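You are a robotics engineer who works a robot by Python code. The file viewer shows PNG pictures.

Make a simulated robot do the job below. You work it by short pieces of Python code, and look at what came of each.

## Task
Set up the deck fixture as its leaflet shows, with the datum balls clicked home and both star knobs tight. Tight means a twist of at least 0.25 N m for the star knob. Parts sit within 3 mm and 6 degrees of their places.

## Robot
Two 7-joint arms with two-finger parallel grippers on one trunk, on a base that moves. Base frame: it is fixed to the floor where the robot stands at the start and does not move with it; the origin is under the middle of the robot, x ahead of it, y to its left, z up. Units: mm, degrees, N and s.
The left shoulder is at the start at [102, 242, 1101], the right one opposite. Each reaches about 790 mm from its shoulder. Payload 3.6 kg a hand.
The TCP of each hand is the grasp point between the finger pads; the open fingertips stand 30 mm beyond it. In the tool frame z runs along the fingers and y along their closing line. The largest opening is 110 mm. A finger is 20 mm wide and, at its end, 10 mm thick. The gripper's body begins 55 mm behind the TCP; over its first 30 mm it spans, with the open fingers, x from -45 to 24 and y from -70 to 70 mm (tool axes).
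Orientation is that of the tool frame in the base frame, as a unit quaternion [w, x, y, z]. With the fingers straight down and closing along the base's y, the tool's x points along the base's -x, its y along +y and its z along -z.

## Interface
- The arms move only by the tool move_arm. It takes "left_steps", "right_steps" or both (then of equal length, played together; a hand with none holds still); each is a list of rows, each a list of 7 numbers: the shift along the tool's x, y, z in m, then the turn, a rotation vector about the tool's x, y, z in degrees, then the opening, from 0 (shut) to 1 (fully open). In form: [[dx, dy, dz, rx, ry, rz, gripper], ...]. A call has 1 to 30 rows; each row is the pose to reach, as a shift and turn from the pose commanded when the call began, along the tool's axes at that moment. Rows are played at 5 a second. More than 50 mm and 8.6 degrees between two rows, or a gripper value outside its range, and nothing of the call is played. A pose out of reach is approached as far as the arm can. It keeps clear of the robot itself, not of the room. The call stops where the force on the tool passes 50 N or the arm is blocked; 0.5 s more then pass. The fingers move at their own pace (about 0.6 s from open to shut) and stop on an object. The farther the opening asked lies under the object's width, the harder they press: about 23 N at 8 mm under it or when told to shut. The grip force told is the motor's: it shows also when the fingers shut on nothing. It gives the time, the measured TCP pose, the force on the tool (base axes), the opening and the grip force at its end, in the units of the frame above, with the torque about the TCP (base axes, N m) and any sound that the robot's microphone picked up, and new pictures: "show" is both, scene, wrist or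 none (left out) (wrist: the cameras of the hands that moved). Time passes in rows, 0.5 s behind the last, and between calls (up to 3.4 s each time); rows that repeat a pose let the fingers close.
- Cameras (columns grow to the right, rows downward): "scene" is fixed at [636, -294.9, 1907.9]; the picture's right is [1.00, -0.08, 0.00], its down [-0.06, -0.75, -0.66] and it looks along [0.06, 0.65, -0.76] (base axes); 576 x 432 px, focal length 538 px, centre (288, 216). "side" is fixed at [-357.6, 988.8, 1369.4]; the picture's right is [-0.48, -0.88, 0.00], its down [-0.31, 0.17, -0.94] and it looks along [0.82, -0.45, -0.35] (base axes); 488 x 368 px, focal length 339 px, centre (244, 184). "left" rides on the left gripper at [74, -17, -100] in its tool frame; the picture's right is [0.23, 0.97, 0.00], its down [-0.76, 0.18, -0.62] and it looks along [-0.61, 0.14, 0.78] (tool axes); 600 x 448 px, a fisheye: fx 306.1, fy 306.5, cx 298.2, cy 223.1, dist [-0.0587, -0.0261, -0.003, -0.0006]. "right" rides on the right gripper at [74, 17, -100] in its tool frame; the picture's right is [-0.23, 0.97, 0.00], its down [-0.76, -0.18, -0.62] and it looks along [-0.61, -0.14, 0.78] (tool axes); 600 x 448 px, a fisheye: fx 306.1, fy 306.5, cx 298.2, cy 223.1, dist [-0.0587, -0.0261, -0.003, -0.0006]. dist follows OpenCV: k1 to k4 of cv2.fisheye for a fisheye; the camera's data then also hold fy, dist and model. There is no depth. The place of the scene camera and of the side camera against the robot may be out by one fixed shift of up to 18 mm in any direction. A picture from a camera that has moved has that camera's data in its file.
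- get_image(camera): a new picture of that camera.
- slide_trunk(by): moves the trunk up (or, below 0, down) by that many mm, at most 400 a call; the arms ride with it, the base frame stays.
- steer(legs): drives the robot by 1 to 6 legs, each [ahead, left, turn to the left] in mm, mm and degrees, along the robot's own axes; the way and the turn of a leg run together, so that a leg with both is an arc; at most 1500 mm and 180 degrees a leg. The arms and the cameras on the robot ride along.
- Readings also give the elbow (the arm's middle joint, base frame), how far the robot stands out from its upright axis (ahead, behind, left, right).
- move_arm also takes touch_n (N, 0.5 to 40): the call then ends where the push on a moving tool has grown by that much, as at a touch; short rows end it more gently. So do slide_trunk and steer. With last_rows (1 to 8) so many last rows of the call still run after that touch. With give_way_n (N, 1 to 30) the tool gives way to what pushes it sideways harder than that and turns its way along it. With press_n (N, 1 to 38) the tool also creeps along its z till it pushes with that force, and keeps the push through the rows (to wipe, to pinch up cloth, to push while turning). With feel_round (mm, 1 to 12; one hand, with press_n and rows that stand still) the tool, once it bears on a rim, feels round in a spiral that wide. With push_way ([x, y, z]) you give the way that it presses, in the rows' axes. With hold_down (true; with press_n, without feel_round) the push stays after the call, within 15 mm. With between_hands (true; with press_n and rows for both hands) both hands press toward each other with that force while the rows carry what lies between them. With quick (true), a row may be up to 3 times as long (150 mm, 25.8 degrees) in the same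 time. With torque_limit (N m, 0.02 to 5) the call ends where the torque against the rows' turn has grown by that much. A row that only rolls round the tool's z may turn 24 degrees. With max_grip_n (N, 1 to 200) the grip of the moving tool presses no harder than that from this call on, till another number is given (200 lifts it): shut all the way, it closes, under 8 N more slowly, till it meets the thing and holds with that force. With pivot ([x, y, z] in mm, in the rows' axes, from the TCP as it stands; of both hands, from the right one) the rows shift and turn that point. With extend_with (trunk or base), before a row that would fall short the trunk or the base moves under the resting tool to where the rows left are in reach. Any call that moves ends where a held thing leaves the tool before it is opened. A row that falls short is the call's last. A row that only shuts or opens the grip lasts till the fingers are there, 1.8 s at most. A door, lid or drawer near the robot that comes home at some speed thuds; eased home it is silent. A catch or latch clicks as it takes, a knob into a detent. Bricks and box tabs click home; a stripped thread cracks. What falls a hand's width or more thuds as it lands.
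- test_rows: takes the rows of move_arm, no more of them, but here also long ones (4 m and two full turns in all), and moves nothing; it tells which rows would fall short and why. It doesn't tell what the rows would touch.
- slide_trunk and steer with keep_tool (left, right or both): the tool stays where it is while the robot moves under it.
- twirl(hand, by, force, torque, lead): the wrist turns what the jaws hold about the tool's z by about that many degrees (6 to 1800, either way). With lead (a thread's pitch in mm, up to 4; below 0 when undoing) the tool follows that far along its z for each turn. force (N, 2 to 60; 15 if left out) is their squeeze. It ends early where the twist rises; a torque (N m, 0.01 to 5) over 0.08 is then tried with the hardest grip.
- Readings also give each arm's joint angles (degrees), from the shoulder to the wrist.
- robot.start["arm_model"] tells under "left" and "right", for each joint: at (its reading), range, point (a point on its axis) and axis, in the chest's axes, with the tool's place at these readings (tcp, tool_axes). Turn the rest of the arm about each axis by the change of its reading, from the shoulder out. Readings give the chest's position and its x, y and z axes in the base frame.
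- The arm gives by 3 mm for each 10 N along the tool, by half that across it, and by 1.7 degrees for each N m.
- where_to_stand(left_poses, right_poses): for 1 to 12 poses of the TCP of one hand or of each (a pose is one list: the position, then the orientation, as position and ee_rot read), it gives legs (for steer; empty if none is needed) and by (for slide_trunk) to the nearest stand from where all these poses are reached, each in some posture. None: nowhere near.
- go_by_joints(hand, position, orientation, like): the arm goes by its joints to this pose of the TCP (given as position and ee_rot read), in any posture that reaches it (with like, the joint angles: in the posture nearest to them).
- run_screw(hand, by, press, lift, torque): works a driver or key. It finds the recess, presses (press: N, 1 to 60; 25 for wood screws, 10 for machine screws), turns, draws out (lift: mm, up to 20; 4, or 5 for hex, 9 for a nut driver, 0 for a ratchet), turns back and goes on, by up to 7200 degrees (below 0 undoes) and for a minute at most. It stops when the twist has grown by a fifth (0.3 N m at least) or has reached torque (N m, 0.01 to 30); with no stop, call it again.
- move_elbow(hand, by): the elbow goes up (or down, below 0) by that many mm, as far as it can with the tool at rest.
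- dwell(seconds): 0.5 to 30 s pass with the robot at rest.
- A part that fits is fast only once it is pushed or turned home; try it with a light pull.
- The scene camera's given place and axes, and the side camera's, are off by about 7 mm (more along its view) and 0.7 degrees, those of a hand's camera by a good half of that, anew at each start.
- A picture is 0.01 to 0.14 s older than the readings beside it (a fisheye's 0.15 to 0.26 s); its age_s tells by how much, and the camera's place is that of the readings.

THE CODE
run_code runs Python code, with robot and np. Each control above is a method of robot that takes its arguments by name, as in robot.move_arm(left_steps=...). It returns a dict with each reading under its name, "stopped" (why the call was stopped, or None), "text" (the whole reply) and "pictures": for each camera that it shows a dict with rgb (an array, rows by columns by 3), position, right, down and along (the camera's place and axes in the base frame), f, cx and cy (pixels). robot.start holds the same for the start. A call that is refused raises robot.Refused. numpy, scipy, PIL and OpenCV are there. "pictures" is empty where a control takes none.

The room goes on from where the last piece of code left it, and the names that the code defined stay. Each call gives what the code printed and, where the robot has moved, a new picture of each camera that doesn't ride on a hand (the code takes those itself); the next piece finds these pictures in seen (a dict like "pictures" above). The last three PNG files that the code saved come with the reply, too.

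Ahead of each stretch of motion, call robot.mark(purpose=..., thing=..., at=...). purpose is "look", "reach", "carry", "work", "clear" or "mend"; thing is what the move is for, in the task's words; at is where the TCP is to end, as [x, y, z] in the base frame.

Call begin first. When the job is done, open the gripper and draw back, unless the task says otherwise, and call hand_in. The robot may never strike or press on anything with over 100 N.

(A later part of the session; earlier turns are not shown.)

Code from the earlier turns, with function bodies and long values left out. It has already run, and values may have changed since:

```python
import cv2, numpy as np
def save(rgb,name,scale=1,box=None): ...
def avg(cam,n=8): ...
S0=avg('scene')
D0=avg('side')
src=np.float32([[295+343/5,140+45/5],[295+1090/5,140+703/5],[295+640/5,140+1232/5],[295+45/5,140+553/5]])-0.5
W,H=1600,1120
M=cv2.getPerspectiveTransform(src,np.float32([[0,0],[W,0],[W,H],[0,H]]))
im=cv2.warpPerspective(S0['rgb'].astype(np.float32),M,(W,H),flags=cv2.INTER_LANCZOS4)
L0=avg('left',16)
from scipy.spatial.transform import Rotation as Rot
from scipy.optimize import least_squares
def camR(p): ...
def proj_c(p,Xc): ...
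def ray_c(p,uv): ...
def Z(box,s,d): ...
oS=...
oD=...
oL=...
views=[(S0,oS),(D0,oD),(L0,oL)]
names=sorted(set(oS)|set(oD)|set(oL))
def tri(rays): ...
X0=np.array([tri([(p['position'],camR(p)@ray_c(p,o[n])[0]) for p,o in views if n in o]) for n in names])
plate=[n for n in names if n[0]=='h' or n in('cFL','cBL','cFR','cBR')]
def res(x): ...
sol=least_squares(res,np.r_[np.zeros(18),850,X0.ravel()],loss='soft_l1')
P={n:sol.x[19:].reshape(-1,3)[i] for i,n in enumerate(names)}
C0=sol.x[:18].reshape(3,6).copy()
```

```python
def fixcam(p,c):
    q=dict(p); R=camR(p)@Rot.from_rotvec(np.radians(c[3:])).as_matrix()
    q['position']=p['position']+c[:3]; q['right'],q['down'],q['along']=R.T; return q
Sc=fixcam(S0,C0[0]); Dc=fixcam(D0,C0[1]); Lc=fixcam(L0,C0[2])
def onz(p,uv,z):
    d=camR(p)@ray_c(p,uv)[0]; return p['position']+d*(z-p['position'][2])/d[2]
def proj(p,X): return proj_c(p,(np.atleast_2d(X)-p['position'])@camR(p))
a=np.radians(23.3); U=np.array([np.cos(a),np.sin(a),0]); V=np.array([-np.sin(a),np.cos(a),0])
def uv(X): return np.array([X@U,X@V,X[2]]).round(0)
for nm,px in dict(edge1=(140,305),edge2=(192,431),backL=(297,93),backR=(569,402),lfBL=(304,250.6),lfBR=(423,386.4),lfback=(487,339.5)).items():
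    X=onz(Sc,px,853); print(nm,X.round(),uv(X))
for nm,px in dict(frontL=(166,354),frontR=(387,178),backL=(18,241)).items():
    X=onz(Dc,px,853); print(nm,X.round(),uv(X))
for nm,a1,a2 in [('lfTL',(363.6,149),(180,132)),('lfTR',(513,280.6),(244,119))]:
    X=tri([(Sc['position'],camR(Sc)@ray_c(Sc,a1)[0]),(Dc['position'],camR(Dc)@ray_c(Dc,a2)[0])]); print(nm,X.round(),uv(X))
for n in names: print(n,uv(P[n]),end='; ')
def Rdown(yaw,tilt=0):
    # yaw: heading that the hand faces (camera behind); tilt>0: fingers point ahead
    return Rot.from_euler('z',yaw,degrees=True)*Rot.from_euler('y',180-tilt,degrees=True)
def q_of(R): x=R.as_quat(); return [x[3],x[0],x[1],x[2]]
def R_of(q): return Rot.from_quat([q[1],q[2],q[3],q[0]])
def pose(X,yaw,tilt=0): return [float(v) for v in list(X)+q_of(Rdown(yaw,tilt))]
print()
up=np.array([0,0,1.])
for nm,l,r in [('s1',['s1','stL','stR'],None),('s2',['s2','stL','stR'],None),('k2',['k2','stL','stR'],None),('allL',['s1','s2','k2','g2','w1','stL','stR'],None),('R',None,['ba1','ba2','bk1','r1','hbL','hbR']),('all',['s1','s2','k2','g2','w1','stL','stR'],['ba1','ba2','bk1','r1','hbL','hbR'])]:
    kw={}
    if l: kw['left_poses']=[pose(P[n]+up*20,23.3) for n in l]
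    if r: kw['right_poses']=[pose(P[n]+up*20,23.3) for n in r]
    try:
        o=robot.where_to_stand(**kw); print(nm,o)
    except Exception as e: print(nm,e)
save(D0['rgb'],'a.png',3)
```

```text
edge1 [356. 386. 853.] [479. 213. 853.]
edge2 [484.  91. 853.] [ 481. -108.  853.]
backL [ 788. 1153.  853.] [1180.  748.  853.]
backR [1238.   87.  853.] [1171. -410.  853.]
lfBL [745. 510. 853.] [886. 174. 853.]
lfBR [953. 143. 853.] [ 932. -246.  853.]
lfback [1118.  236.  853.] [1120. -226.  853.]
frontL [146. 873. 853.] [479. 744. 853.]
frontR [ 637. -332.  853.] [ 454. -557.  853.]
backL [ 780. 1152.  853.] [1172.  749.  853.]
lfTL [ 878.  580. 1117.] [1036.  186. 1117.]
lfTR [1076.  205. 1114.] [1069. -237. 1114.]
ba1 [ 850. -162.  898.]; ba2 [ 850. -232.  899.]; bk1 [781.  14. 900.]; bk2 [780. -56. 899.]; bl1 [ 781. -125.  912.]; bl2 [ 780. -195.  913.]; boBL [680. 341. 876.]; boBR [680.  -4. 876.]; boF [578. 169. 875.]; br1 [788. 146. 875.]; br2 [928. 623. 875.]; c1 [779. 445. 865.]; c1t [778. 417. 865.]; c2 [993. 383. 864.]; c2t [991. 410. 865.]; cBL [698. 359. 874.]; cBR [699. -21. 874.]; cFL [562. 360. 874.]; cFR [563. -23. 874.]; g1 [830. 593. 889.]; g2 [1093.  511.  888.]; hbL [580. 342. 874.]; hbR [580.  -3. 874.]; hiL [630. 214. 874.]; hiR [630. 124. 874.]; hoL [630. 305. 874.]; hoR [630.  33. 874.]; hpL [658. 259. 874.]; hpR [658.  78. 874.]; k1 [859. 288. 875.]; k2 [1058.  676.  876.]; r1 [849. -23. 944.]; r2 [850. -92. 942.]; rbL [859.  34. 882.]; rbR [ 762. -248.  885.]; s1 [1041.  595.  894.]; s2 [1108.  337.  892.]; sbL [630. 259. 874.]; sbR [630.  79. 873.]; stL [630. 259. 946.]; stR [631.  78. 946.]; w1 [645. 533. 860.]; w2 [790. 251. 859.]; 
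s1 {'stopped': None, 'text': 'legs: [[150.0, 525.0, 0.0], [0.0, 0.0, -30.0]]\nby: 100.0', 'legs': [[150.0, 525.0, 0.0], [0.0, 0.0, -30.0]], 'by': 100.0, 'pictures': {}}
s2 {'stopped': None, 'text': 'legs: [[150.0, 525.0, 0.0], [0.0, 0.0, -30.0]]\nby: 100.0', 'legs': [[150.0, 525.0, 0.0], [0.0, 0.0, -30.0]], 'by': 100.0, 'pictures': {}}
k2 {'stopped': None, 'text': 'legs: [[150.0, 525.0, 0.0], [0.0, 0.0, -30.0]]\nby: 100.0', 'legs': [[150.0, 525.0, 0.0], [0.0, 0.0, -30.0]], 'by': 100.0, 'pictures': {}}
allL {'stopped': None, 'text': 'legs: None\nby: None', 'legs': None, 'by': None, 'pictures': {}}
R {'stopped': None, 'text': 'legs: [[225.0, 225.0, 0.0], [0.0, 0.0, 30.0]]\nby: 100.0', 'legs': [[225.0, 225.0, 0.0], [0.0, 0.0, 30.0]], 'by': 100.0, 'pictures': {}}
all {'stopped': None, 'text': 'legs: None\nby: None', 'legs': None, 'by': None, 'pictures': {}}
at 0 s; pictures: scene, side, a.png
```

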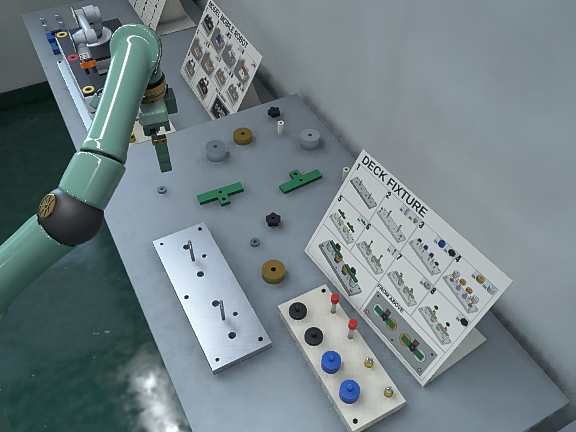

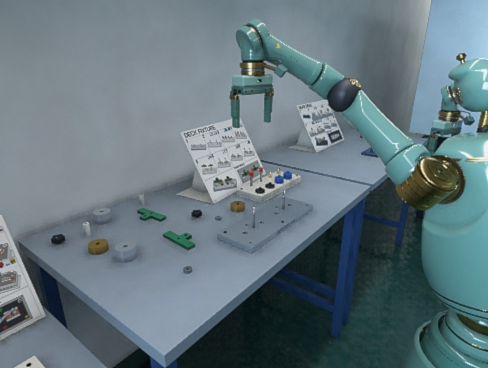

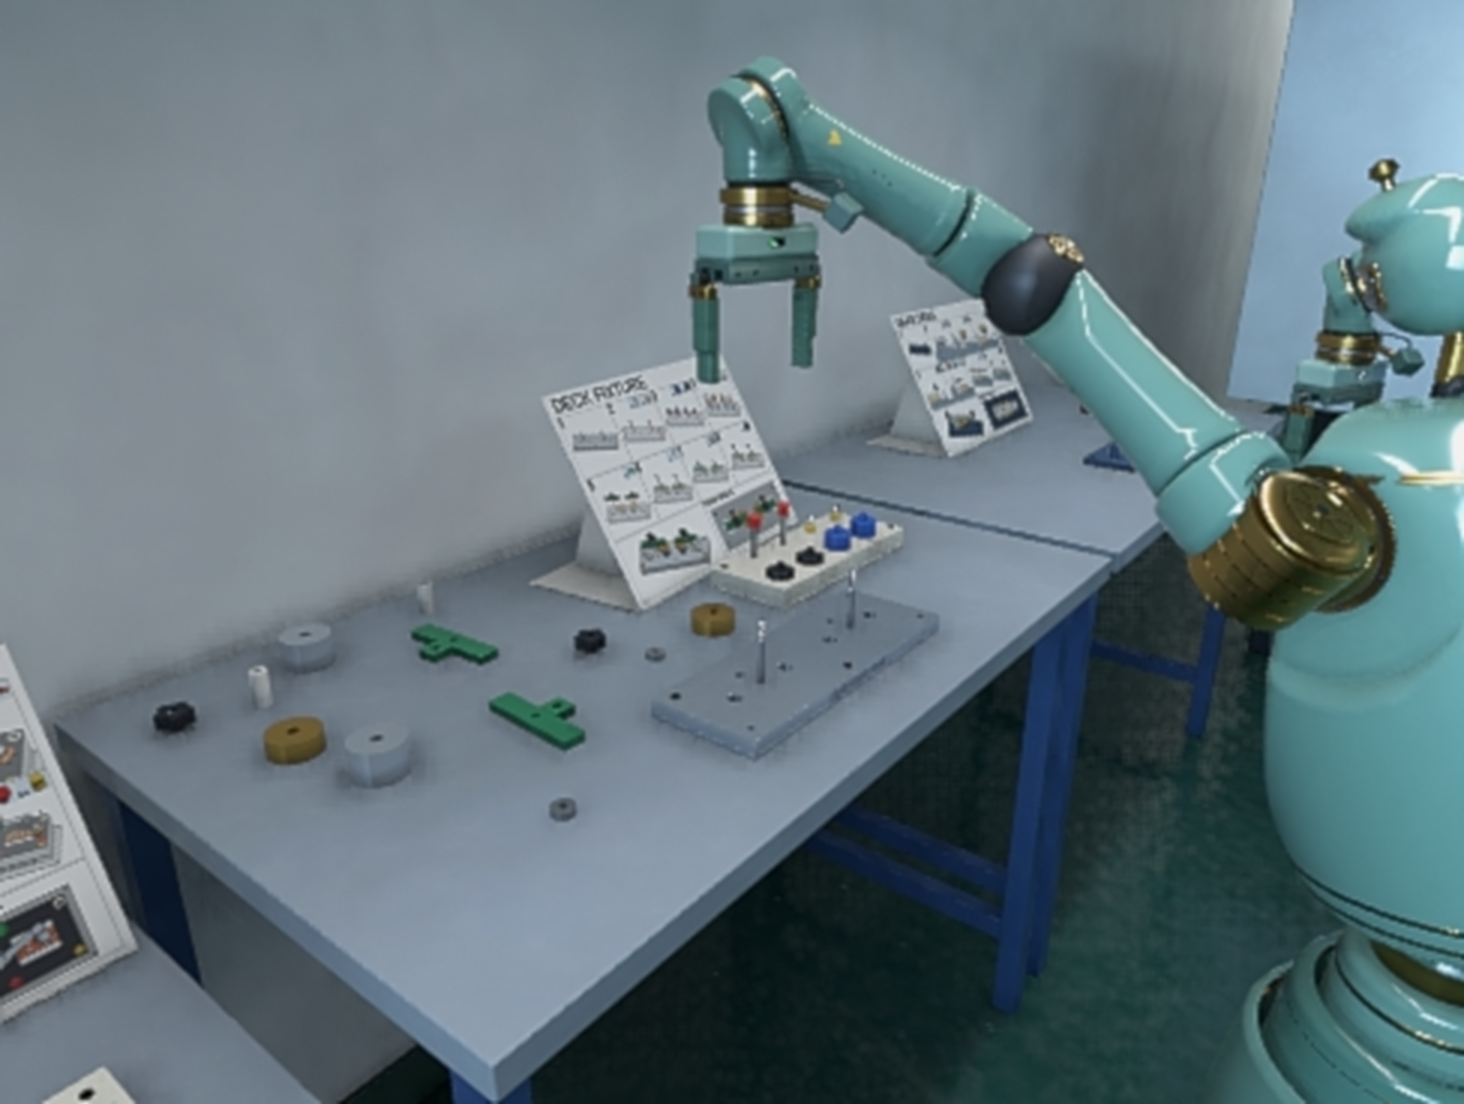

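```python
AM=robot.start['arm_model']
def fk(h,q,chest=None):
    m=AM[h]; R=np.eye(3); t=np.zeros(3); pts=[]
    for i in range(7):
        p=np.array(m['point'][i]); ax=np.array(m['axis'][i]); ax=ax/np.linalg.norm(ax)
        pts.append(R@p+t)
        Ri=Rot.from_rotvec(ax*np.radians(q[i]-m['at'][i])).as_matrix()
        t=t+R@(p-Ri@p); R=R@Ri
    tcp=R@np.array(m['tcp'])+t; Rt=R@np.array(m['tool_axes']).T; pts=np.array(pts)
    if chest is not None:
        cp,cR=chest; tcp=cR@tcp+cp; Rt=cR@Rt; pts=pts@cR.T+cp
    return tcp,Rt,pts
st=robot.start
ch=(np.array(st['chest position']),np.array(st['chest axes']).T)
for h in('left','right'):
    t,Rt,pts=fk(h,st[h+'_joint angles'],ch); print(t.round(1),st[h+'_position']); print(pts.round())
for e in (2,20,40,60,80,100,120,144):
    q=list(AM['left']['at']); q[3]=e; t,Rt,pts=fk('left',q); print(e,np.linalg.norm(pts[5]-pts[1]).round())
def W(u,v,z=0): return U*u+V*v+up*z
def ask(l=None,r=None):
    kw={}
    if l: kw['left_poses']=l
    if r: kw['right_poses']=r
    o=robot.where_to_stand(**kw)
    if o['legs'] is None: return None
    p=np.zeros(3);hd=0
    for g in o['legs']:
        p+=np.array([g[0],g[1],0]); hd+=g[2]
    return o['legs'],o['by'],'uv',uv(p)[:2],'rel',hd-23.3
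for tl in (0,15,30):
  for nm,l in [('s1s2',['s1','s2','stL','stR']),('far',['s1','s2','k2','g2','stL','stR','hoR'])]:
    print(tl,nm,ask([pose(P[n]+up*20,23.3,tl) for n in l]))
  print(tl,'all',ask([pose(P[n]+up*20,23.3,tl) for n in ['s1','s2','k2','g2','stL','stR']],[pose(P[n]+up*20,23.3,tl) for n in ['ba2','hbL','hbR']]))
print(ask([pose(P[n]+up*20,23.3,0) for n in ['ba1','ba2','hbL','hbR','r1']]))
print(robot.test_rows(left_steps=[[-0.3,0,0.25,0,0,0,1]]))
```

```text
[ 455.   516.6 1238.8] [456.5, 516.9, 1238.8]
[[ 102.  173. 1101.]
 [ 102.  241. 1101.]
 [ 178.  246. 1156.]
 [ 349.  287. 1287.]
 [ 399.  351. 1341.]
 [ 455.  517. 1429.]
 [ 455.  517. 1374.]]
[ 361.1 -242.5 1071.9] [362.1, -242.2, 1072.2]
[[ 102. -174. 1101.]
 [ 102. -242. 1101.]
 [ 139. -324. 1126.]
 [ 249. -501. 1197.]
 [ 301. -425. 1228.]
 [ 361. -242. 1262.]
 [ 361. -242. 1207.]]
2 601.0
20 601.0
40 584.0
60 549.0
80 497.0
100 431.0
120 351.0
144 242.0
0 s1s2 ([[150.0, 525.0, 0.0], [0.0, 0.0, -30.0]], 100.0, 'uv', array([345., 423.]), 'rel', -53.3)
0 far ([[150.0, 525.0, 0.0], [0.0, 0.0, -30.0]], 100.0, 'uv', array([345., 423.]), 'rel', -53.3)
0 all None
15 s1s2 ([[150.0, 525.0, 0.0], [0.0, 0.0, -30.0]], 100.0, 'uv', array([345., 423.]), 'rel', -53.3)
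15 far ([[150.0, 525.0, 0.0], [0.0, 0.0, -30.0]], 100.0, 'uv', array([345., 423.]), 'rel', -53.3)
15 all None
30 s1s2 ([[150.0, 525.0, 0.0], [0.0, 0.0, -30.0]], 100.0, 'uv', array([345., 423.]), 'rel', -53.3)
30 far ([[75.0, 525.0, 0.0], [0.0, 0.0, -30.0]], 0.0, 'uv', array([277., 453.]), 'rel', -53.3)
30 all None
([[300.0, -150.0, 0.0]], 100.0, 'uv', array([ 216., -256.]), 'rel', -23.3)
{'stopped': None, 'text': 'left hand would fall short: row 1 (row 1: the arm is stretched; short by 233.0 mm and 0.0 degrees; no clear posture reaches the last pose from here; it does with the base 141.0 mm ahead and 141.0 to the left; with extend_with the robot looks for a place from which the rows are in reach)', 'left hand would fall short': 'row 1 (row 1: the arm is stretched; short by 233.0 mm and 0.0 degrees; no clear posture reaches the last pose from here; it does with the base 141.0 mm ahead and 141.0 to the left; with extend_with the robot looks for a place from which the rows are in reach)', 'pictures': {}}
at 0 s; pictures: scene, side
```

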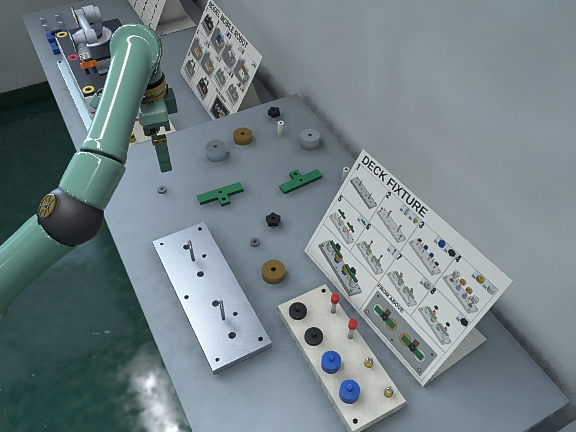

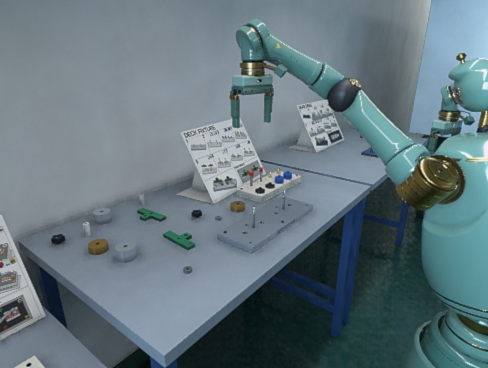

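```python
import time
t0=time.time()
for u in (950,1050,1150,1200,1250,1300):
    print(u,'L',ask([pose(W(u,450,890),23.3)]))
for u in (850,900,950,1000,1050,1100):
    print(u,'both',ask([pose(W(u,450,890),23.3)],[pose(W(u,-50,890),23.3)]))
print(time.time()-t0)
```

```text
950 L ([[225.0, 225.0, 0.0]], 0.0, 'uv', array([296., 118.]), 'rel', -23.3)
1050 L ([[225.0, 450.0, 0.0], [0.0, 0.0, -15.0]], 100.0, 'uv', array([385., 324.]), 'rel', -38.3)
1150 L ([[225.0, 450.0, 0.0], [0.0, 0.0, -60.0]], 100.0, 'uv', array([385., 324.]), 'rel', -83.3)
1200 L None
1250 L None
1300 L None
850 both ([[300.0, 225.0, 0.0], [0.0, 0.0, 15.0]], 100.0, 'uv', array([365.,  88.]), 'rel', -8.3)
900 both ([[300.0, 300.0, 0.0], [0.0, 0.0, 15.0]], 100.0, 'uv', array([394., 157.]), 'rel', -8.3)
950 both ([[300.0, 300.0, 0.0], [0.0, 0.0, 15.0]], 100.0, 'uv', array([394., 157.]), 'rel', -8.3)
1000 both None
1050 both None
1100 both None
7.895005464553833
at 0 s; pictures: scene, side
```

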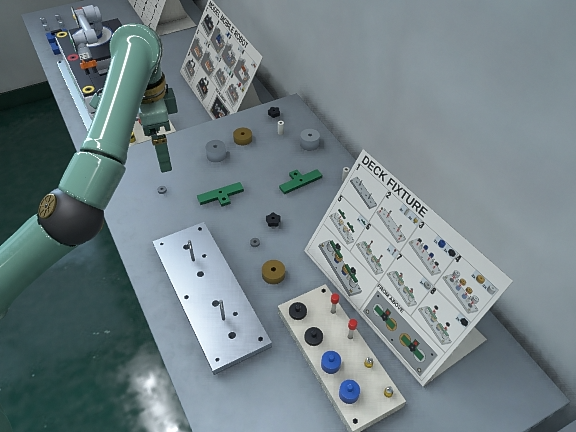

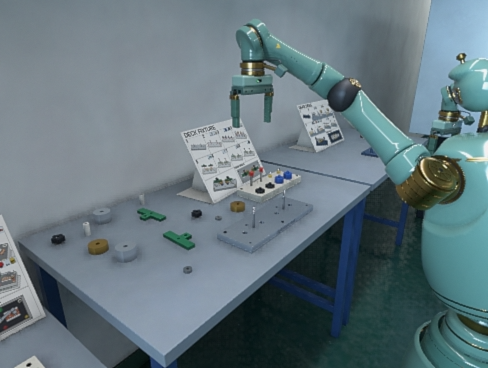

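```python
robot.mark(purpose='reach',thing='sleeve',at=[float(x) for x in P['s2']+up*20])
o=robot.slide_trunk(by=100)
print(o['text'])
last=o
D1=avg('side',4); save(D1['rgb'],'a.png',3)
L1=avg('left',12); save(L1['rgb'],'b.png',2.5)
```

```text
time: 1.8
left_position: [456.7, 517.2, 1335.5]
left_ee_rot: [-0.002, -0.126, 0.992, 0.0]
left_wrist_force: [0.5, 0.4, -0.6]
left_wrist_torque: [0.04, 0.07, 0.01]
left_width: 110.0
left_gripper_force: 0.1
left_joint angles: [136.3, 7.2, 86.9, 44.5, -56.1, -153.2, 19.3]
left_elbow: [308.5, 307.8, 1392.7]
right_position: [363.6, -241.7, 1170.5]
right_ee_rot: [-0.001, 0.0, 1.0, -0.002]
right_wrist_force: [-0.7, -0.1, 0.0]
right_wrist_torque: [0.05, 0.0, 0.01]
right_width: 109.8
right_gripper_force: 0.1
right_joint angles: [137.9, 57.4, -103.9, 123.6, 158.4, -117.6, 104.5]
right_elbow: [218.4, -488.1, 1320.1]
trunk travel left (down, up): [-319.0, 444.0]
robot x, y, heading: [-0.4, 3.5, -0.0]
stands out: [507.0, 317.0, 588.0, 556.0]
chest position: [49.5, 0.1, 1203.2]
chest axes: [[0.991, 0.0, -0.134], [0.0, 1.0, -0.0001], [0.134, 0.0001, 0.991]]
at 2 s; pictures: scene, side, a.png, b.png
```

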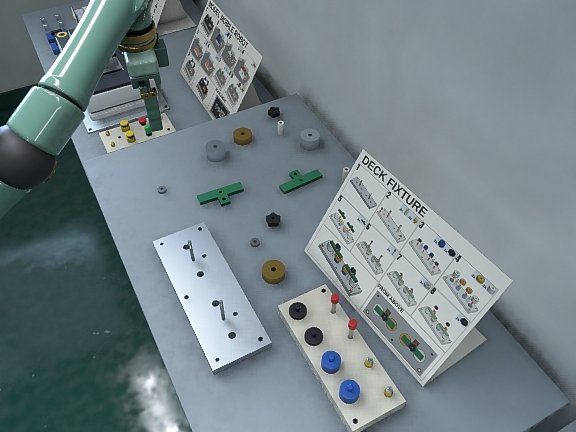

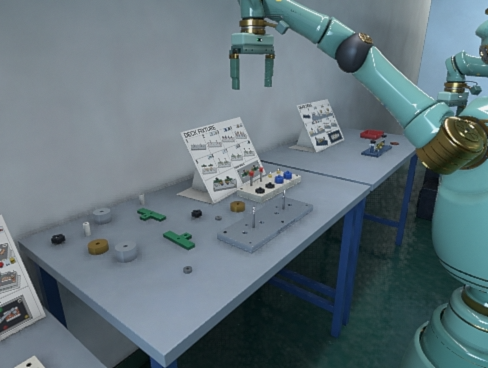

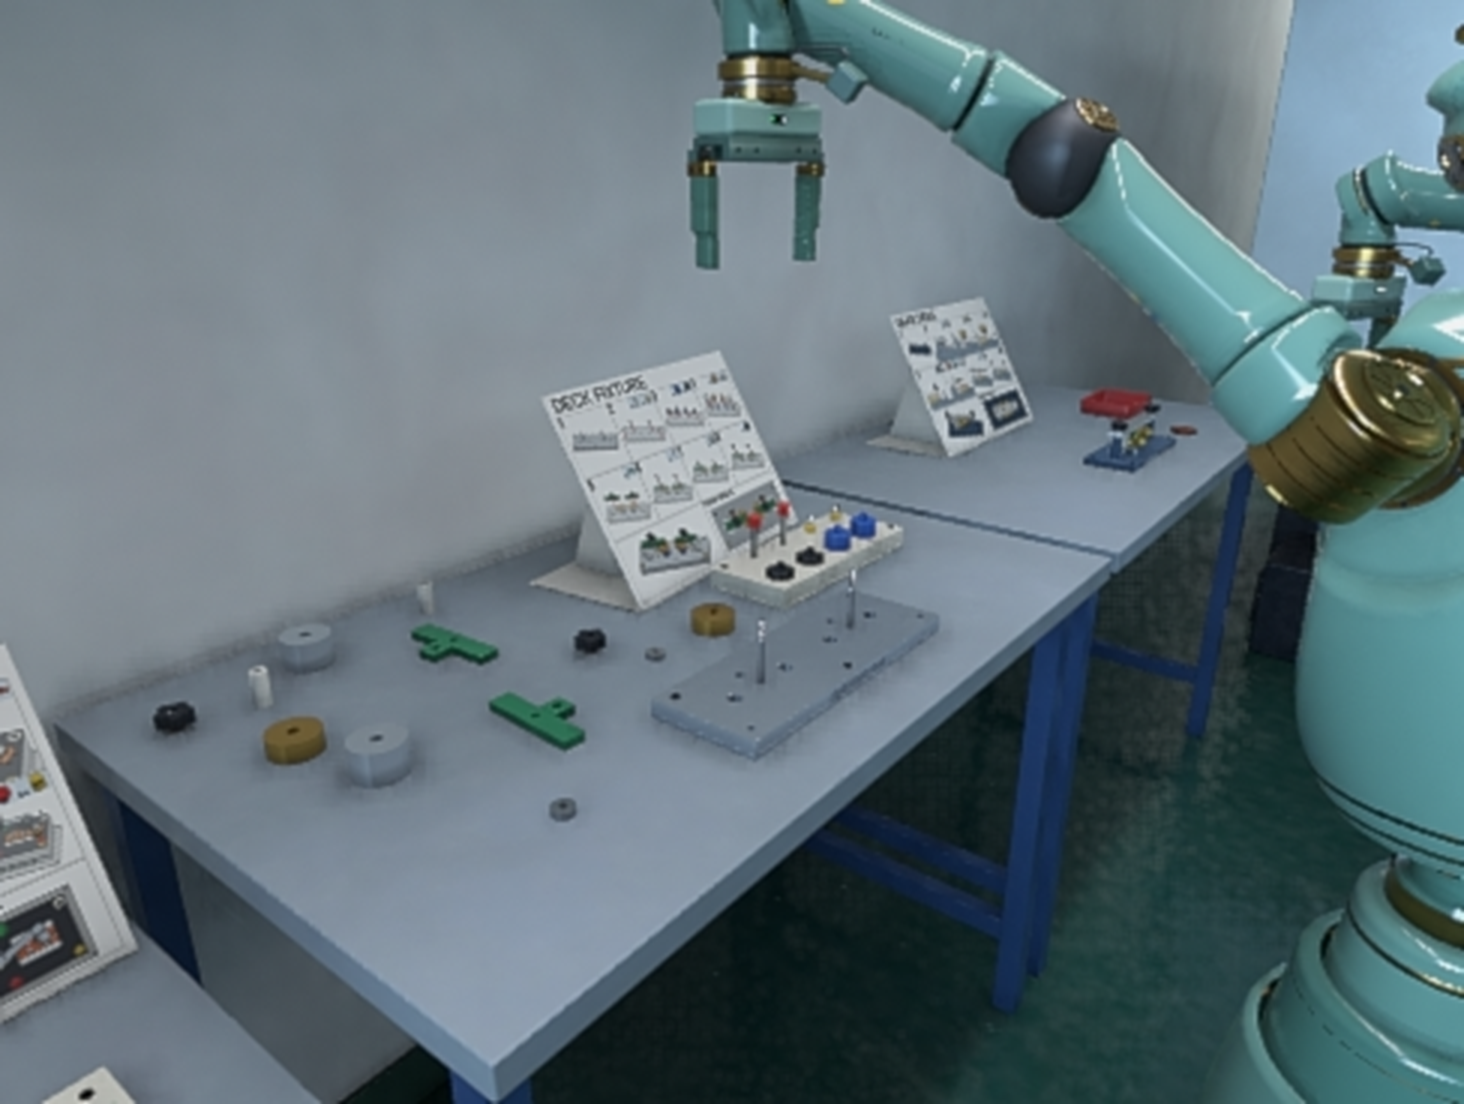

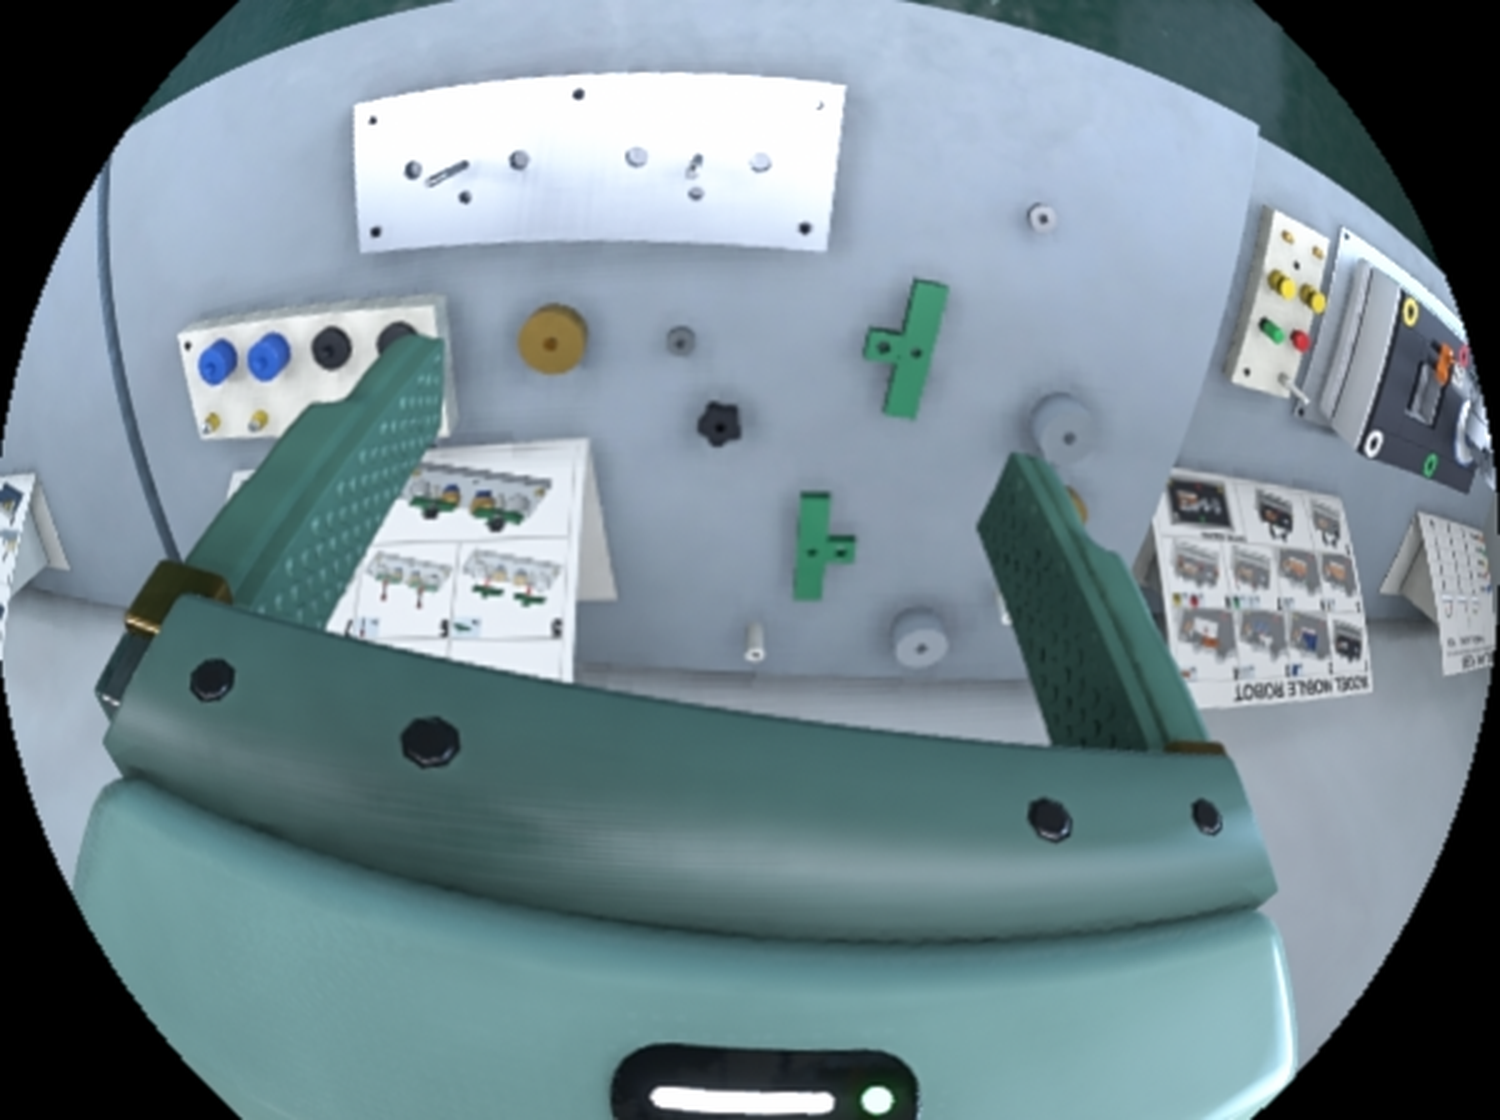

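```python
print('leg R',uv(onz(Dc,(1005/3,1008/3),0)),'leg L top',uv(onz(Dc,(492/3,1100/3),815)))
print('base edge',onz(Dc,(1215/3,1100/3),250).round(), onz(Dc,(1245/3,1010/3),450).round())
CH=(np.array([49.5,0,1203.2]),np.array(last['chest axes']).T)
def chest_at(u,v,th):
    Rz=Rot.from_euler('z',23.3+th,degrees=True).as_matrix()
    return (W(u,v)+Rz@CH[0],Rz@CH[1])
RNG=np.array(AM['left']['range'])
def ik(h,X,R,chest,q0,w=0.02):
    Rm=R.as_matrix(); q0=np.clip(np.array(q0,float),RNG[:,0]+.5,RNG[:,1]-.5)
    mid=RNG.mean(1); half=(RNG[:,1]-RNG[:,0])/2
    def f(q):
        t,Rt,pts=fk(h,q,chest)
        return np.r_[t-X,np.degrees(Rot.from_matrix(Rt@Rm.T).as_rotvec())*3,w*(q-q0),3*((q-mid)/half)**6]
    s=least_squares(f,q0,bounds=(RNG[:,0],RNG[:,1]),max_nfev=60)
    t,Rt,pts=fk(h,s.x,chest)
    return s.x,np.linalg.norm(s.fun[:6]),pts[3]
def show(h,stance,items,q):
    c=chest_at(*stance); sh=fk(h,q,c)[2][1]; print(h,stance,'shoulder',uv(sh))
    for n,dz,tl,yw in items:
        X=P[n]+up*dz; d=X-sh; yaw=np.degrees(np.arctan2(d[1],d[0])) if yw is None else 23.3+yw
        q,e,el=ik(h,X,Rdown(yaw,tl),c,q)
        print('  ',n,dz,tl,'yaw',round(yaw-23.3),'err',round(e,1),q.round(),'elbow',uv(el))
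    return q
qL=last['left_joint angles']; qR=last['right_joint angles']
show('left',(305,390,-42),[('s2',80,12,-20),('s2',0,12,-20),('stR',70,12,-45),('stR',-30,12,-45),('s1',0,0,0),('stL',70,0,-30),('stL',-30,0,-30),('g2',0,0,0),('hoR',100,0,-45),('hoR',40,0,-45),('g1',0,0,0),('hoL',100,0,-30),('hoL',40,0,-30),('k2',10,0,0)],qL)
show('right',(260,110,0),[('ba2',100,0,0),('ba2',20,0,0),('hbL',120,0,20),('hbL',30,0,20),('hbR',120,0,0),('hbR',30,0,0),('bk1',20,0,0),('hoL',30,0,0),('hoR',30,0,0)],qR)
```

```text
leg R [ 538. -358.    0.] leg L top [488. 746. 815.]
base edge [207. -51. 250.] [174. -11. 450.]
left (305, 390, -42) shoulder [ 518.  524. 1201.]
   s2 80 12 yaw -20 err 0.0 [ 90.   5.  82.  42. -44. -95.   4.] elbow [ 781.  358. 1163.]
   s2 0 12 yaw -20 err 0.0 [ 82.   9.  81.  33. -43. -85.   5.] elbow [ 786.  383. 1122.]
   stR 70 12 yaw -45 err 144.9 [  97.  -23.  147.    2.  -83. -136.   71.] elbow [ 664.  248. 1175.]
   stR -30 12 yaw -45 err 136.2 [  85.  -23.  147.    2. -101. -116.   57.] elbow [ 655.  256. 1113.]
   s1 0 0 yaw 0 err 0.0 [ 91.  19. 107.  64. -65. -88. -16.] elbow [ 815.  432. 1162.]
   stL 70 0 yaw -30 err 136.0 [145. -23. 147. 141. -75. -82. -56.] elbow [ 606.  300. 1402.]
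   stL -30 0 yaw -30 err 136.5 [122. -23. 147. 131. -60. -85. -61.] elbow [ 652.  258. 1300.]
   g2 0 0 yaw 0 err 0.1 [ 90.  23. 110.  36. -73. -88.   8.] elbow [ 819.  453. 1152.]
   hoR 100 0 yaw -45 err 104.2 [  92.  -23.  147.    2.  -87. -126.   64.] elbow [ 661.  250. 1148.]
   hoR 40 0 yaw -45 err 97.8 [  85.  -23.  147.    2.  -96. -114.   56.] elbow [ 655.  256. 1114.]
   g1 0 0 yaw 0 err 0.0 [  83.   -6.  104.  122.  -37. -103.  -45.] elbow [ 740.  321. 1114.]
   hoL 100 0 yaw -30 err 110.6 [138. -23. 147. 144. -69. -76. -67.] elbow [ 625.  283. 1371.]
   hoL 40 0 yaw -30 err 111.9 [123. -23. 147. 141. -54. -81. -75.] elbow [ 651.  260. 1305.]
   k2 10 0 yaw 0 err 0.1 [ 89.  36. 111.  46. -70. -88. -14.] elbow [ 827.  520. 1153.]
right (260, 110, 0) shoulder [ 329. -132. 1201.]
   ba2 100 0 yaw 0 err 0.0 [  99.   43.  -95.   68.  126. -105.   57.] elbow [ 576. -324. 1205.]
   ba2 20 0 yaw 0 err 0.0 [ 88.  42. -90.  65. 116. -97.  53.] elbow [ 577. -317. 1157.]
   hbL 120 0 yaw 20 err 24.5 [  94.  -23.  -90.   77.  117. -102.  112.] elbow [ 604.   17. 1181.]
   hbL 30 0 yaw 20 err 24.0 [  74.  -23.  -90.   73.   99. -105.  109.] elbow [ 582.   17. 1092.]
   hbR 120 0 yaw 0 err 0.1 [ 102.   36.  -98.  135.  119. -100.  130.] elbow [ 598. -290. 1218.]
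   hbR 30 0 yaw 0 err 0.0 [  86.   35. -102.  131.  101.  -99.  129.] elbow [ 593. -289. 1142.]
   bk1 20 0 yaw 0 err 0.0 [  86.   23.  -90.   84.  112. -102.   94.] elbow [ 622. -226. 1141.]
   hoL 30 0 yaw 0 err 0.9 [  78.  -23.  -90.   64.  105. -107.  122.] elbow [ 589.   17. 1110.]
   hoR 30 0 yaw 0 err 0.0 [  82.   28.  -94.  118.  105. -105.  124.] elbow [ 606. -254. 1120.]
at 2 s; pictures: none, as the robot has not moved
```

```python
itemsL=[('s2',80,12,-20),('s2',0,12,-20),('stR',70,12,-45),('stR',-30,12,-45),('s1',0,0,0),('stL',70,0,-30),('stL',-30,0,-30),('g2',0,0,0),('hoR',100,0,-45),('hoR',40,0,-45),('g1',0,0,0),('hoL',100,0,-30),('hoL',40,0,-30),('k2',10,0,0)]
for seed in ([90,40,-90,60,110,-100,50],[90,40,-90,60,50,100,-50],[90,40,-90,60,-110,100,50]):
    show('left',(305,390,-42),itemsL,seed)
show('right',(260,130,0),[('ba2',100,0,0),('ba2',20,0,0),('hbL',120,0,20),('hbL',30,0,20),('hbR',120,0,0),('hbR',30,0,0),('bk1',20,0,0),('hoL',30,0,0),('hoR',30,0,0)],[90,40,-90,60,50,100,-50])
```

```text
left (305, 390, -42) shoulder [ 518.  524. 1201.]
   s2 80 12 yaw -20 err 0.0 [ 90.  45. -82.  42. 107. -91.  47.] elbow [ 830.  510. 1172.]
   s2 0 12 yaw -20 err 0.0 [ 81.  40. -80.  33. 103. -80.  38.] elbow [ 822.  488. 1134.]
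   stR 70 12 yaw -45 err 0.0 [107.  11. -99. 101. 114. -96. 117.] elbow [ 768.  340. 1245.]
   stR -30 12 yaw -45 err 0.0 [  91.   10. -101.   98.   98.  -94.  117.] elbow [ 767.  337. 1161.]
   s1 0 0 yaw 0 err 0.0 [ 79.  79. -90.  64. 120. -85.  51.] elbow [ 782.  690. 1172.]
   stL 70 0 yaw -30 err 0.1 [ 115.   36. -106.  134.  123.  -91.  135.] elbow [ 818.  470. 1272.]
   stL -30 0 yaw -30 err 0.0 [  95.   36. -108.  131.  102.  -92.  137.] elbow [ 824.  462. 1178.]
   g2 0 0 yaw 0 err 0.1 [ 79.  57. -82.  36. 118. -92.  48.] elbow [ 820.  583. 1142.]
   hoR 100 0 yaw -45 err 0.0 [  95.    2.  -94.   78.  121. -104.  105.] elbow [ 738.  301. 1185.]
   hoR 40 0 yaw -45 err 0.0 [  86.    1.  -93.   75.  111. -101.  103.] elbow [ 731.  302. 1139.]
   g1 0 0 yaw 0 err 0.0 [  78.  108. -100.  122.   99.  -73.   79.] elbow [ 675.  794. 1219.]
   hoL 100 0 yaw -30 err 0.2 [ 105.   44. -107.  142.  112.  -94.  139.] elbow [ 830.  505. 1224.]
   hoL 40 0 yaw -30 err 0.1 [  91.   44. -107.  139.   99.  -96.  139.] elbow [ 828.  507. 1163.]
   k2 10 0 yaw 0 err 0.1 [ 72.  78. -85.  46. 125. -85.  33.] elbow [ 782.  688. 1161.]
left (305, 390, -42) shoulder [ 518.  524. 1201.]
   s2 80 12 yaw -20 err 0.0 [  97.   45. -101.   42.  118.  -84.   44.] elbow [ 831.  509. 1193.]
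   s2 0 12 yaw -20 err 0.0 [ 85.  40. -92.  33. 112. -76.  37.] elbow [ 824.  486. 1144.]
   stR 70 12 yaw -45 err 0.0 [ 110.   10. -103.  101.  115.  -91.  115.] elbow [ 764.  339. 1261.]
   stR -30 12 yaw -45 err 0.0 [  93.   10. -103.   98.   98.  -91.  116.] elbow [ 766.  335. 1171.]
   s1 0 0 yaw 0 err 0.0 [ 80.  79. -92.  64. 120. -85.  51.] elbow [ 782.  689. 1173.]
   stL 70 0 yaw -30 err 0.1 [ 115.   36. -107.  134.  123.  -90.  134.] elbow [ 818.  469. 1274.]
   stL -30 0 yaw -30 err 0.0 [  95.   36. -108.  131.  102.  -92.  137.] elbow [ 824.  461. 1179.]
   g2 0 0 yaw 0 err 0.1 [ 79.  57. -82.  36. 118. -92.  48.] elbow [ 820.  583. 1142.]
   hoR 100 0 yaw -45 err 0.0 [  95.    2.  -94.   78.  121. -104.  105.] elbow [ 738.  301. 1185.]
   hoR 40 0 yaw -45 err 0.0 [  87.    1.  -93.   75.  111. -101.  103.] elbow [ 731.  302. 1139.]
   g1 0 0 yaw 0 err 0.0 [  78.  108. -100.  122.   99.  -73.   79.] elbow [ 675.  794. 1219.]
   hoL 100 0 yaw -30 err 0.2 [ 105.   44. -107.  142.  112.  -94.  139.] elbow [ 830.  505. 1224.]
   hoL 40 0 yaw -30 err 0.1 [  91.   44. -107.  139.   99.  -96.  139.] elbow [ 828.  507. 1163.]
   k2 10 0 yaw 0 err 0.1 [ 72.  78. -85.  46. 125. -85.  33.] elbow [ 782.  688. 1161.]
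left (305, 390, -42) shoulder [ 518.  524. 1201.]
   s2 80 12 yaw -20 err 0.2 [  84.   43.  -65.   42. -142.   98.  168.] elbow [ 827.  507. 1153.]
   s2 0 12 yaw -20 err 0.2 [  76.   38.  -60.   32. -141.   86.  169.] elbow [ 817.  484. 1118.]
   stR 70 12 yaw -45 err 79.2 [  83.    4.  -66.   81. -164.  147.  172.] elbow [ 742.  316. 1132.]
   stR -30 12 yaw -45 err 89.6 [  68.    5.  -63.   78. -164.  132.  172.] elbow [ 726.  339. 1057.]
   s1 0 0 yaw 0 err 0.2 [  32.   67.  -15.   64. -149.  109.  168.] elbow [ 766.  683. 1095.]
   stL 70 0 yaw -30 err 98.5 [  59.   35.  -43.  123. -164.  164.  172.] elbow [ 791.  497. 1051.]
   stL -30 0 yaw -30 err 105.8 [  39.   34.  -38.  118. -164.  148.  172.] elbow [744. 535. 984.]
   g2 0 0 yaw 0 err 0.1 [  67.   54.  -48.   36. -145.  103.  167.] elbow [ 814.  578. 1115.]
   hoR 100 0 yaw -45 err 52.1 [  82.   -9.  -68.   55. -164.  141.  172.] elbow [ 689.  271. 1127.]
   hoR 40 0 yaw -45 err 56.7 [  75.  -11.  -67.   48. -164.  132.  172.] elbow [ 671.  271. 1097.]
   g1 0 0 yaw 0 err 13.1 [ -29.   47.   42.  120. -164.  129.  172.] elbow [ 604.  771. 1028.]
   hoL 100 0 yaw -30 err 96.1 [  41.   42.  -30.  132. -164.  161.  172.] elbow [ 763.  568. 1011.]
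   hoL 40 0 yaw -30 err 99.7 [  24.   40.  -24.  130. -164.  145.  172.] elbow [714. 602. 970.]
   k2 10 0 yaw 0 err 0.1 [  37.   71.  -23.   46. -139.  101.  156.] elbow [ 772.  686. 1114.]
right (260, 130, 0) shoulder [ 329. -112. 1201.]
   ba2 100 0 yaw 0 err 0.1 [ 108.   43. -112.   66.  132.  -95.   49.] elbow [ 573. -305. 1235.]
   ba2 20 0 yaw 0 err 0.0 [  93.   43. -100.   63.  120.  -92.   48.] elbow [ 576. -302. 1174.]
   hbL 120 0 yaw 20 err 11.1 [  94.  -23.  -90.   77.  120. -107.  114.] elbow [ 604.   37. 1182.]
   hbL 30 0 yaw 20 err 10.5 [  75.  -23.  -90.   73.  102. -109.  111.] elbow [ 583.   37. 1093.]
   hbR 120 0 yaw 0 err 0.1 [ 100.   40.  -96.  137.  120. -103.  129.] elbow [ 585. -292. 1208.]
   hbR 30 0 yaw 0 err 0.0 [  84.   40. -100.  133.  101. -101.  126.] elbow [ 578. -290. 1136.]
   bk1 20 0 yaw 0 err 0.0 [  85.   26.  -88.   86.  111. -103.   93.] elbow [ 615. -222. 1139.]
   hoL 30 0 yaw 0 err 0.1 [  80.  -19.  -92.   70.  107. -107.  124.] elbow [ 600.   17. 1112.]
   hoR 30 0 yaw 0 err 0.0 [  82.   32.  -94.  120.  105. -104.  122.] elbow [ 597. -253. 1122.]
at 2 s; pictures: none, as the robot has not moved
```

```python
STATE={}
def upd(o):
    for k,v in o.items():
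        if k not in('pictures','text'): STATE[k]=v
    return o
upd(last)
def mark(p,t,X): robot.mark(purpose=p,thing=t,at=[float(round(x,1)) for x in X])
def brief(o,h):
    print('t',o.get('time'),'stop',o['stopped'],'| pos',o[h+'_position'],'uv',np.round([np.dot(o[h+'_position'],U),np.dot(o[h+'_position'],V)],1),'F',o[h+'_wrist_force'],'T',o[h+'_wrist_torque'],'w',o[h+'_width'],'g',o[h+'_gripper_force'],'q',o[h+'_joint angles'])
    std=('time','stopped','text','pictures','trunk travel left (down, up)','robot x, y, heading','stands out','chest position','chest axes')
    for k,v in o.items():
        if k in std or any(k==s+'_'+x for s in('left','right') for x in('position','ee_rot','wrist_force','wrist_torque','width','gripper_force','joint angles','elbow')): continue
        print('   ',k,':',v)
X=np.array([390,410,1130.]); R=Rdown(40,0)
q,e,el=ik('left',X,R,CH,[100,60,-95,95,125,-100,70]); print(q.round(),e,el.round())
mark('reach','sleeve',X)
try:
    o=upd(robot.go_by_joints(hand='left',position=[float(x) for x in X],orientation=[float(x) for x in q_of(R)],like=[float(x) for x in q]))
    print(o['text'])
    L2=avg('left',12); save(L2['rgb'],'b.png',2.5); print({k:v for k,v in L2.items() if k!='rgb'})
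except robot.Refused as e: print('refused',e)
```

```text
[ 133.   79. -107.  113.  151. -131.  122.] 0.08714078312004267 [ 144.  543. 1244.]
time: 6.9
left_position: [390.3, 409.3, 1128.3]
left_ee_rot: [0.001, -0.341, 0.94, 0.002]
left_wrist_force: [-0.1, 0.1, 0.0]
left_wrist_torque: [-0.01, 0.0, 0.03]
left_width: 110.0
left_gripper_force: 0.2
left_joint angles: [128.1, 79.0, -102.4, 112.5, 150.0, -131.3, 122.2]
left_elbow: [145.6, 545.0, 1245.4]
right_position: [362.9, -241.5, 1172.0]
right_ee_rot: [0.0, 0.0, 1.0, -0.002]
right_wrist_force: [0.2, -0.6, 0.2]
right_wrist_torque: [0.0, 0.0, 0.0]
right_width: 109.8
right_gripper_force: 0.1
right_joint angles: [137.2, 57.5, -103.8, 123.8, 157.7, -117.2, 104.4]
right_elbow: [217.3, -491.2, 1322.7]
trunk travel left (down, up): [-319.0, 444.0]
robot x, y, heading: [-0.5, 3.5, -0.0]
stands out: [445.0, 317.0, 609.0, 556.0]
chest position: [47.6, 0.6, 1207.3]
chest axes: [[0.9915, 0.0, -0.1301], [0.0, 1.0, -0.0001], [0.1301, 0.0001, 0.9915]]
{'position': array([ 345.1,  348.2, 1230.1]), 'right': array([-0.7985,  0.602 ,  0.0041]), 'down': array([0.4724, 0.6224, 0.6241]), 'along': array([ 0.3732,  0.5002, -0.7813]), 'f': 306.1, 'cx': 298.2, 'cy': 223.1, 'fy': 306.5, 'dist': array([-0.0587, -0.0261, -0.003 , -0.0006]), 'model': 'fisheye', 'age_s': 0.238, 'sd': np.float64(4.6661430780235005)}
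at 7 s; pictures: scene, side, b.png
```

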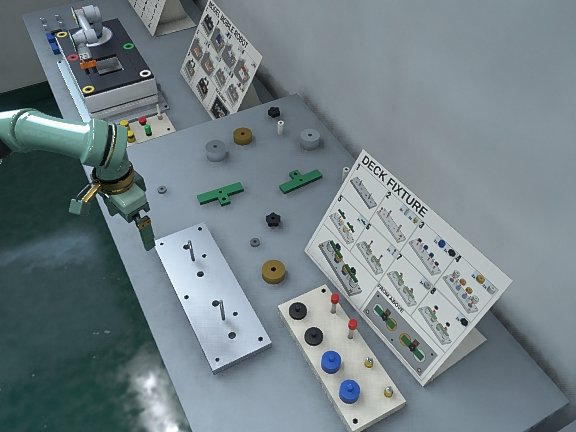

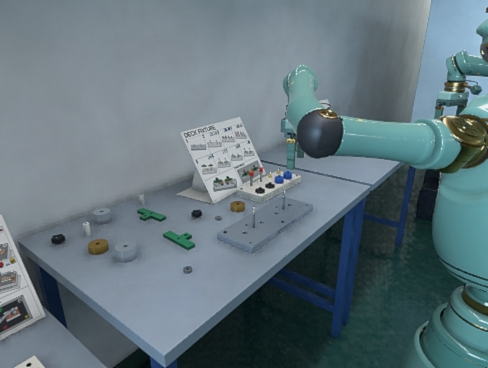

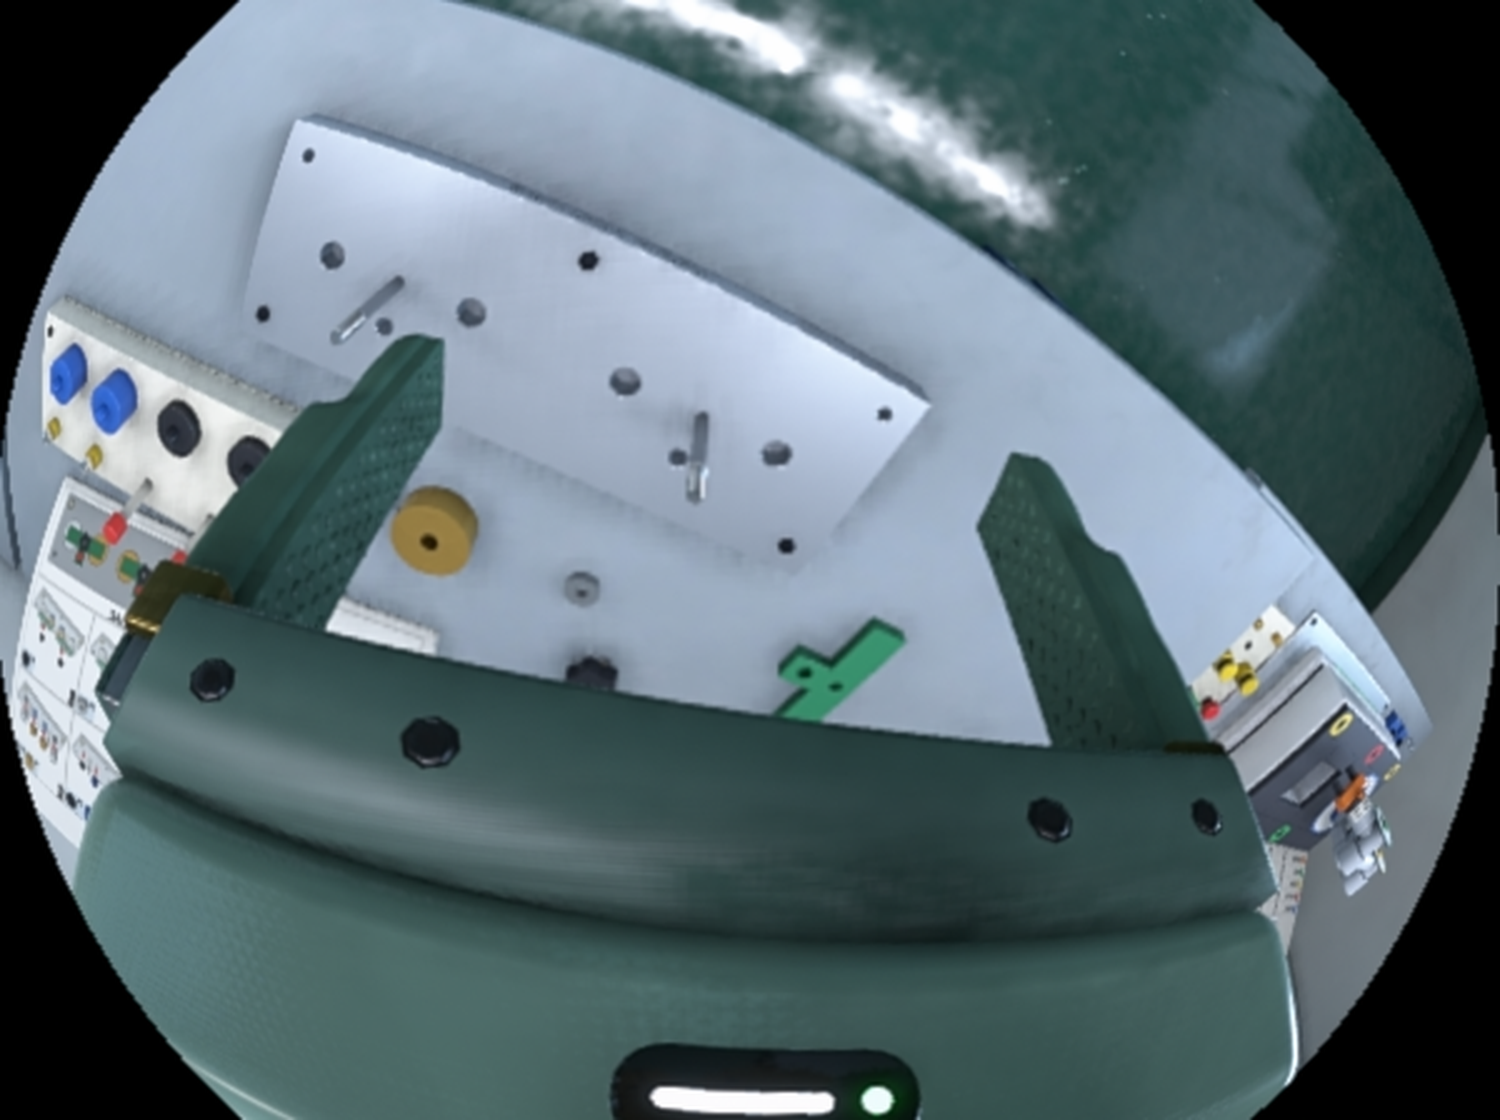

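```python
def base_pose():
    # from the chest reading (position and axes)
    cp=np.array(STATE['chest position']); ax=np.array(STATE['chest axes']); hd=np.degrees(np.arctan2(-ax[1][0],ax[1][1]))
    return np.array(STATE['robot x, y, heading'][:2]),hd,cp
def leg_to(u,v,th):
    b,hd,cp=base_pose(); d=W(u,v)[:2]-b; turn=23.3+th-hd
    t=np.radians(turn); k=1 if abs(t)<1e-6 else (t/2)/np.sin(t/2); a=-np.radians(hd)-t/2
    l=k*np.array([[np.cos(a),-np.sin(a)],[np.sin(a),np.cos(a)]])@d
    return [float(l[0]),float(l[1]),float(turn)]
lg=leg_to(300,390,-45); print(lg)
mark('reach','sleeve',W(865,403,1128))
o=upd(robot.steer(legs=[lg])); print(o['text'])
b,hd,cp=base_pose(); print(uv(np.r_[b,0]),hd-23.3)
L3=avg('left',12); save(L3['rgb'],'b.png',2.5); print({k:v for k,v in L3.items() if k!='rgb'})
```

```text
[30.673177732052437, 490.7455018813795, -21.7]
time: 10.4
left_position: [639.3, 698.1, 1129.1]
left_ee_rot: [0.0, -0.153, 0.988, 0.003]
left_wrist_force: [-1.3, -0.8, 0.6]
left_wrist_torque: [0.01, -0.02, 0.03]
left_width: 110.0
left_gripper_force: 0.1
left_joint angles: [128.1, 79.0, -102.4, 112.5, 150.1, -131.5, 122.2]
left_elbow: [462.2, 913.3, 1243.0]
right_position: [366.6, 106.3, 1171.6]
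right_ee_rot: [0.0, 0.193, 0.981, -0.002]
right_wrist_force: [0.2, -0.2, 0.1]
right_wrist_torque: [-0.02, 0.0, -0.02]
right_width: 109.8
right_gripper_force: 0.1
right_joint angles: [137.2, 57.5, -103.8, 123.8, 157.7, -117.3, 104.4]
right_elbow: [137.2, -67.7, 1322.0]
trunk travel left (down, up): [-320.0, 443.0]
robot x, y, heading: [120.5, 468.8, -22.3]
stands out: [445.0, 315.0, 609.0, 557.0]
chest position: [166.1, 450.5, 1207.6]
chest axes: [[0.9175, -0.3759, -0.1299], [0.3791, 0.9254, 0.0001], [0.1201, -0.0493, 0.9915]]
[296. 383.   0.] -45.57698375050341
{'position': array([ 574.4,  658.3, 1230.5]), 'right': array([-0.5135,  0.8581,  0.003 ]), 'down': array([0.671 , 0.3992, 0.6248]), 'along': array([ 0.5349,  0.3229, -0.7808]), 'f': 306.1, 'cx': 298.2, 'cy': 223.1, 'fy': 306.5, 'dist': array([-0.0587, -0.0261, -0.003 , -0.0006]), 'model': 'fisheye', 'age_s': 0.217, 'sd': np.float64(4.346666469364879)}
at 10 s; pictures: scene, side, b.png
```

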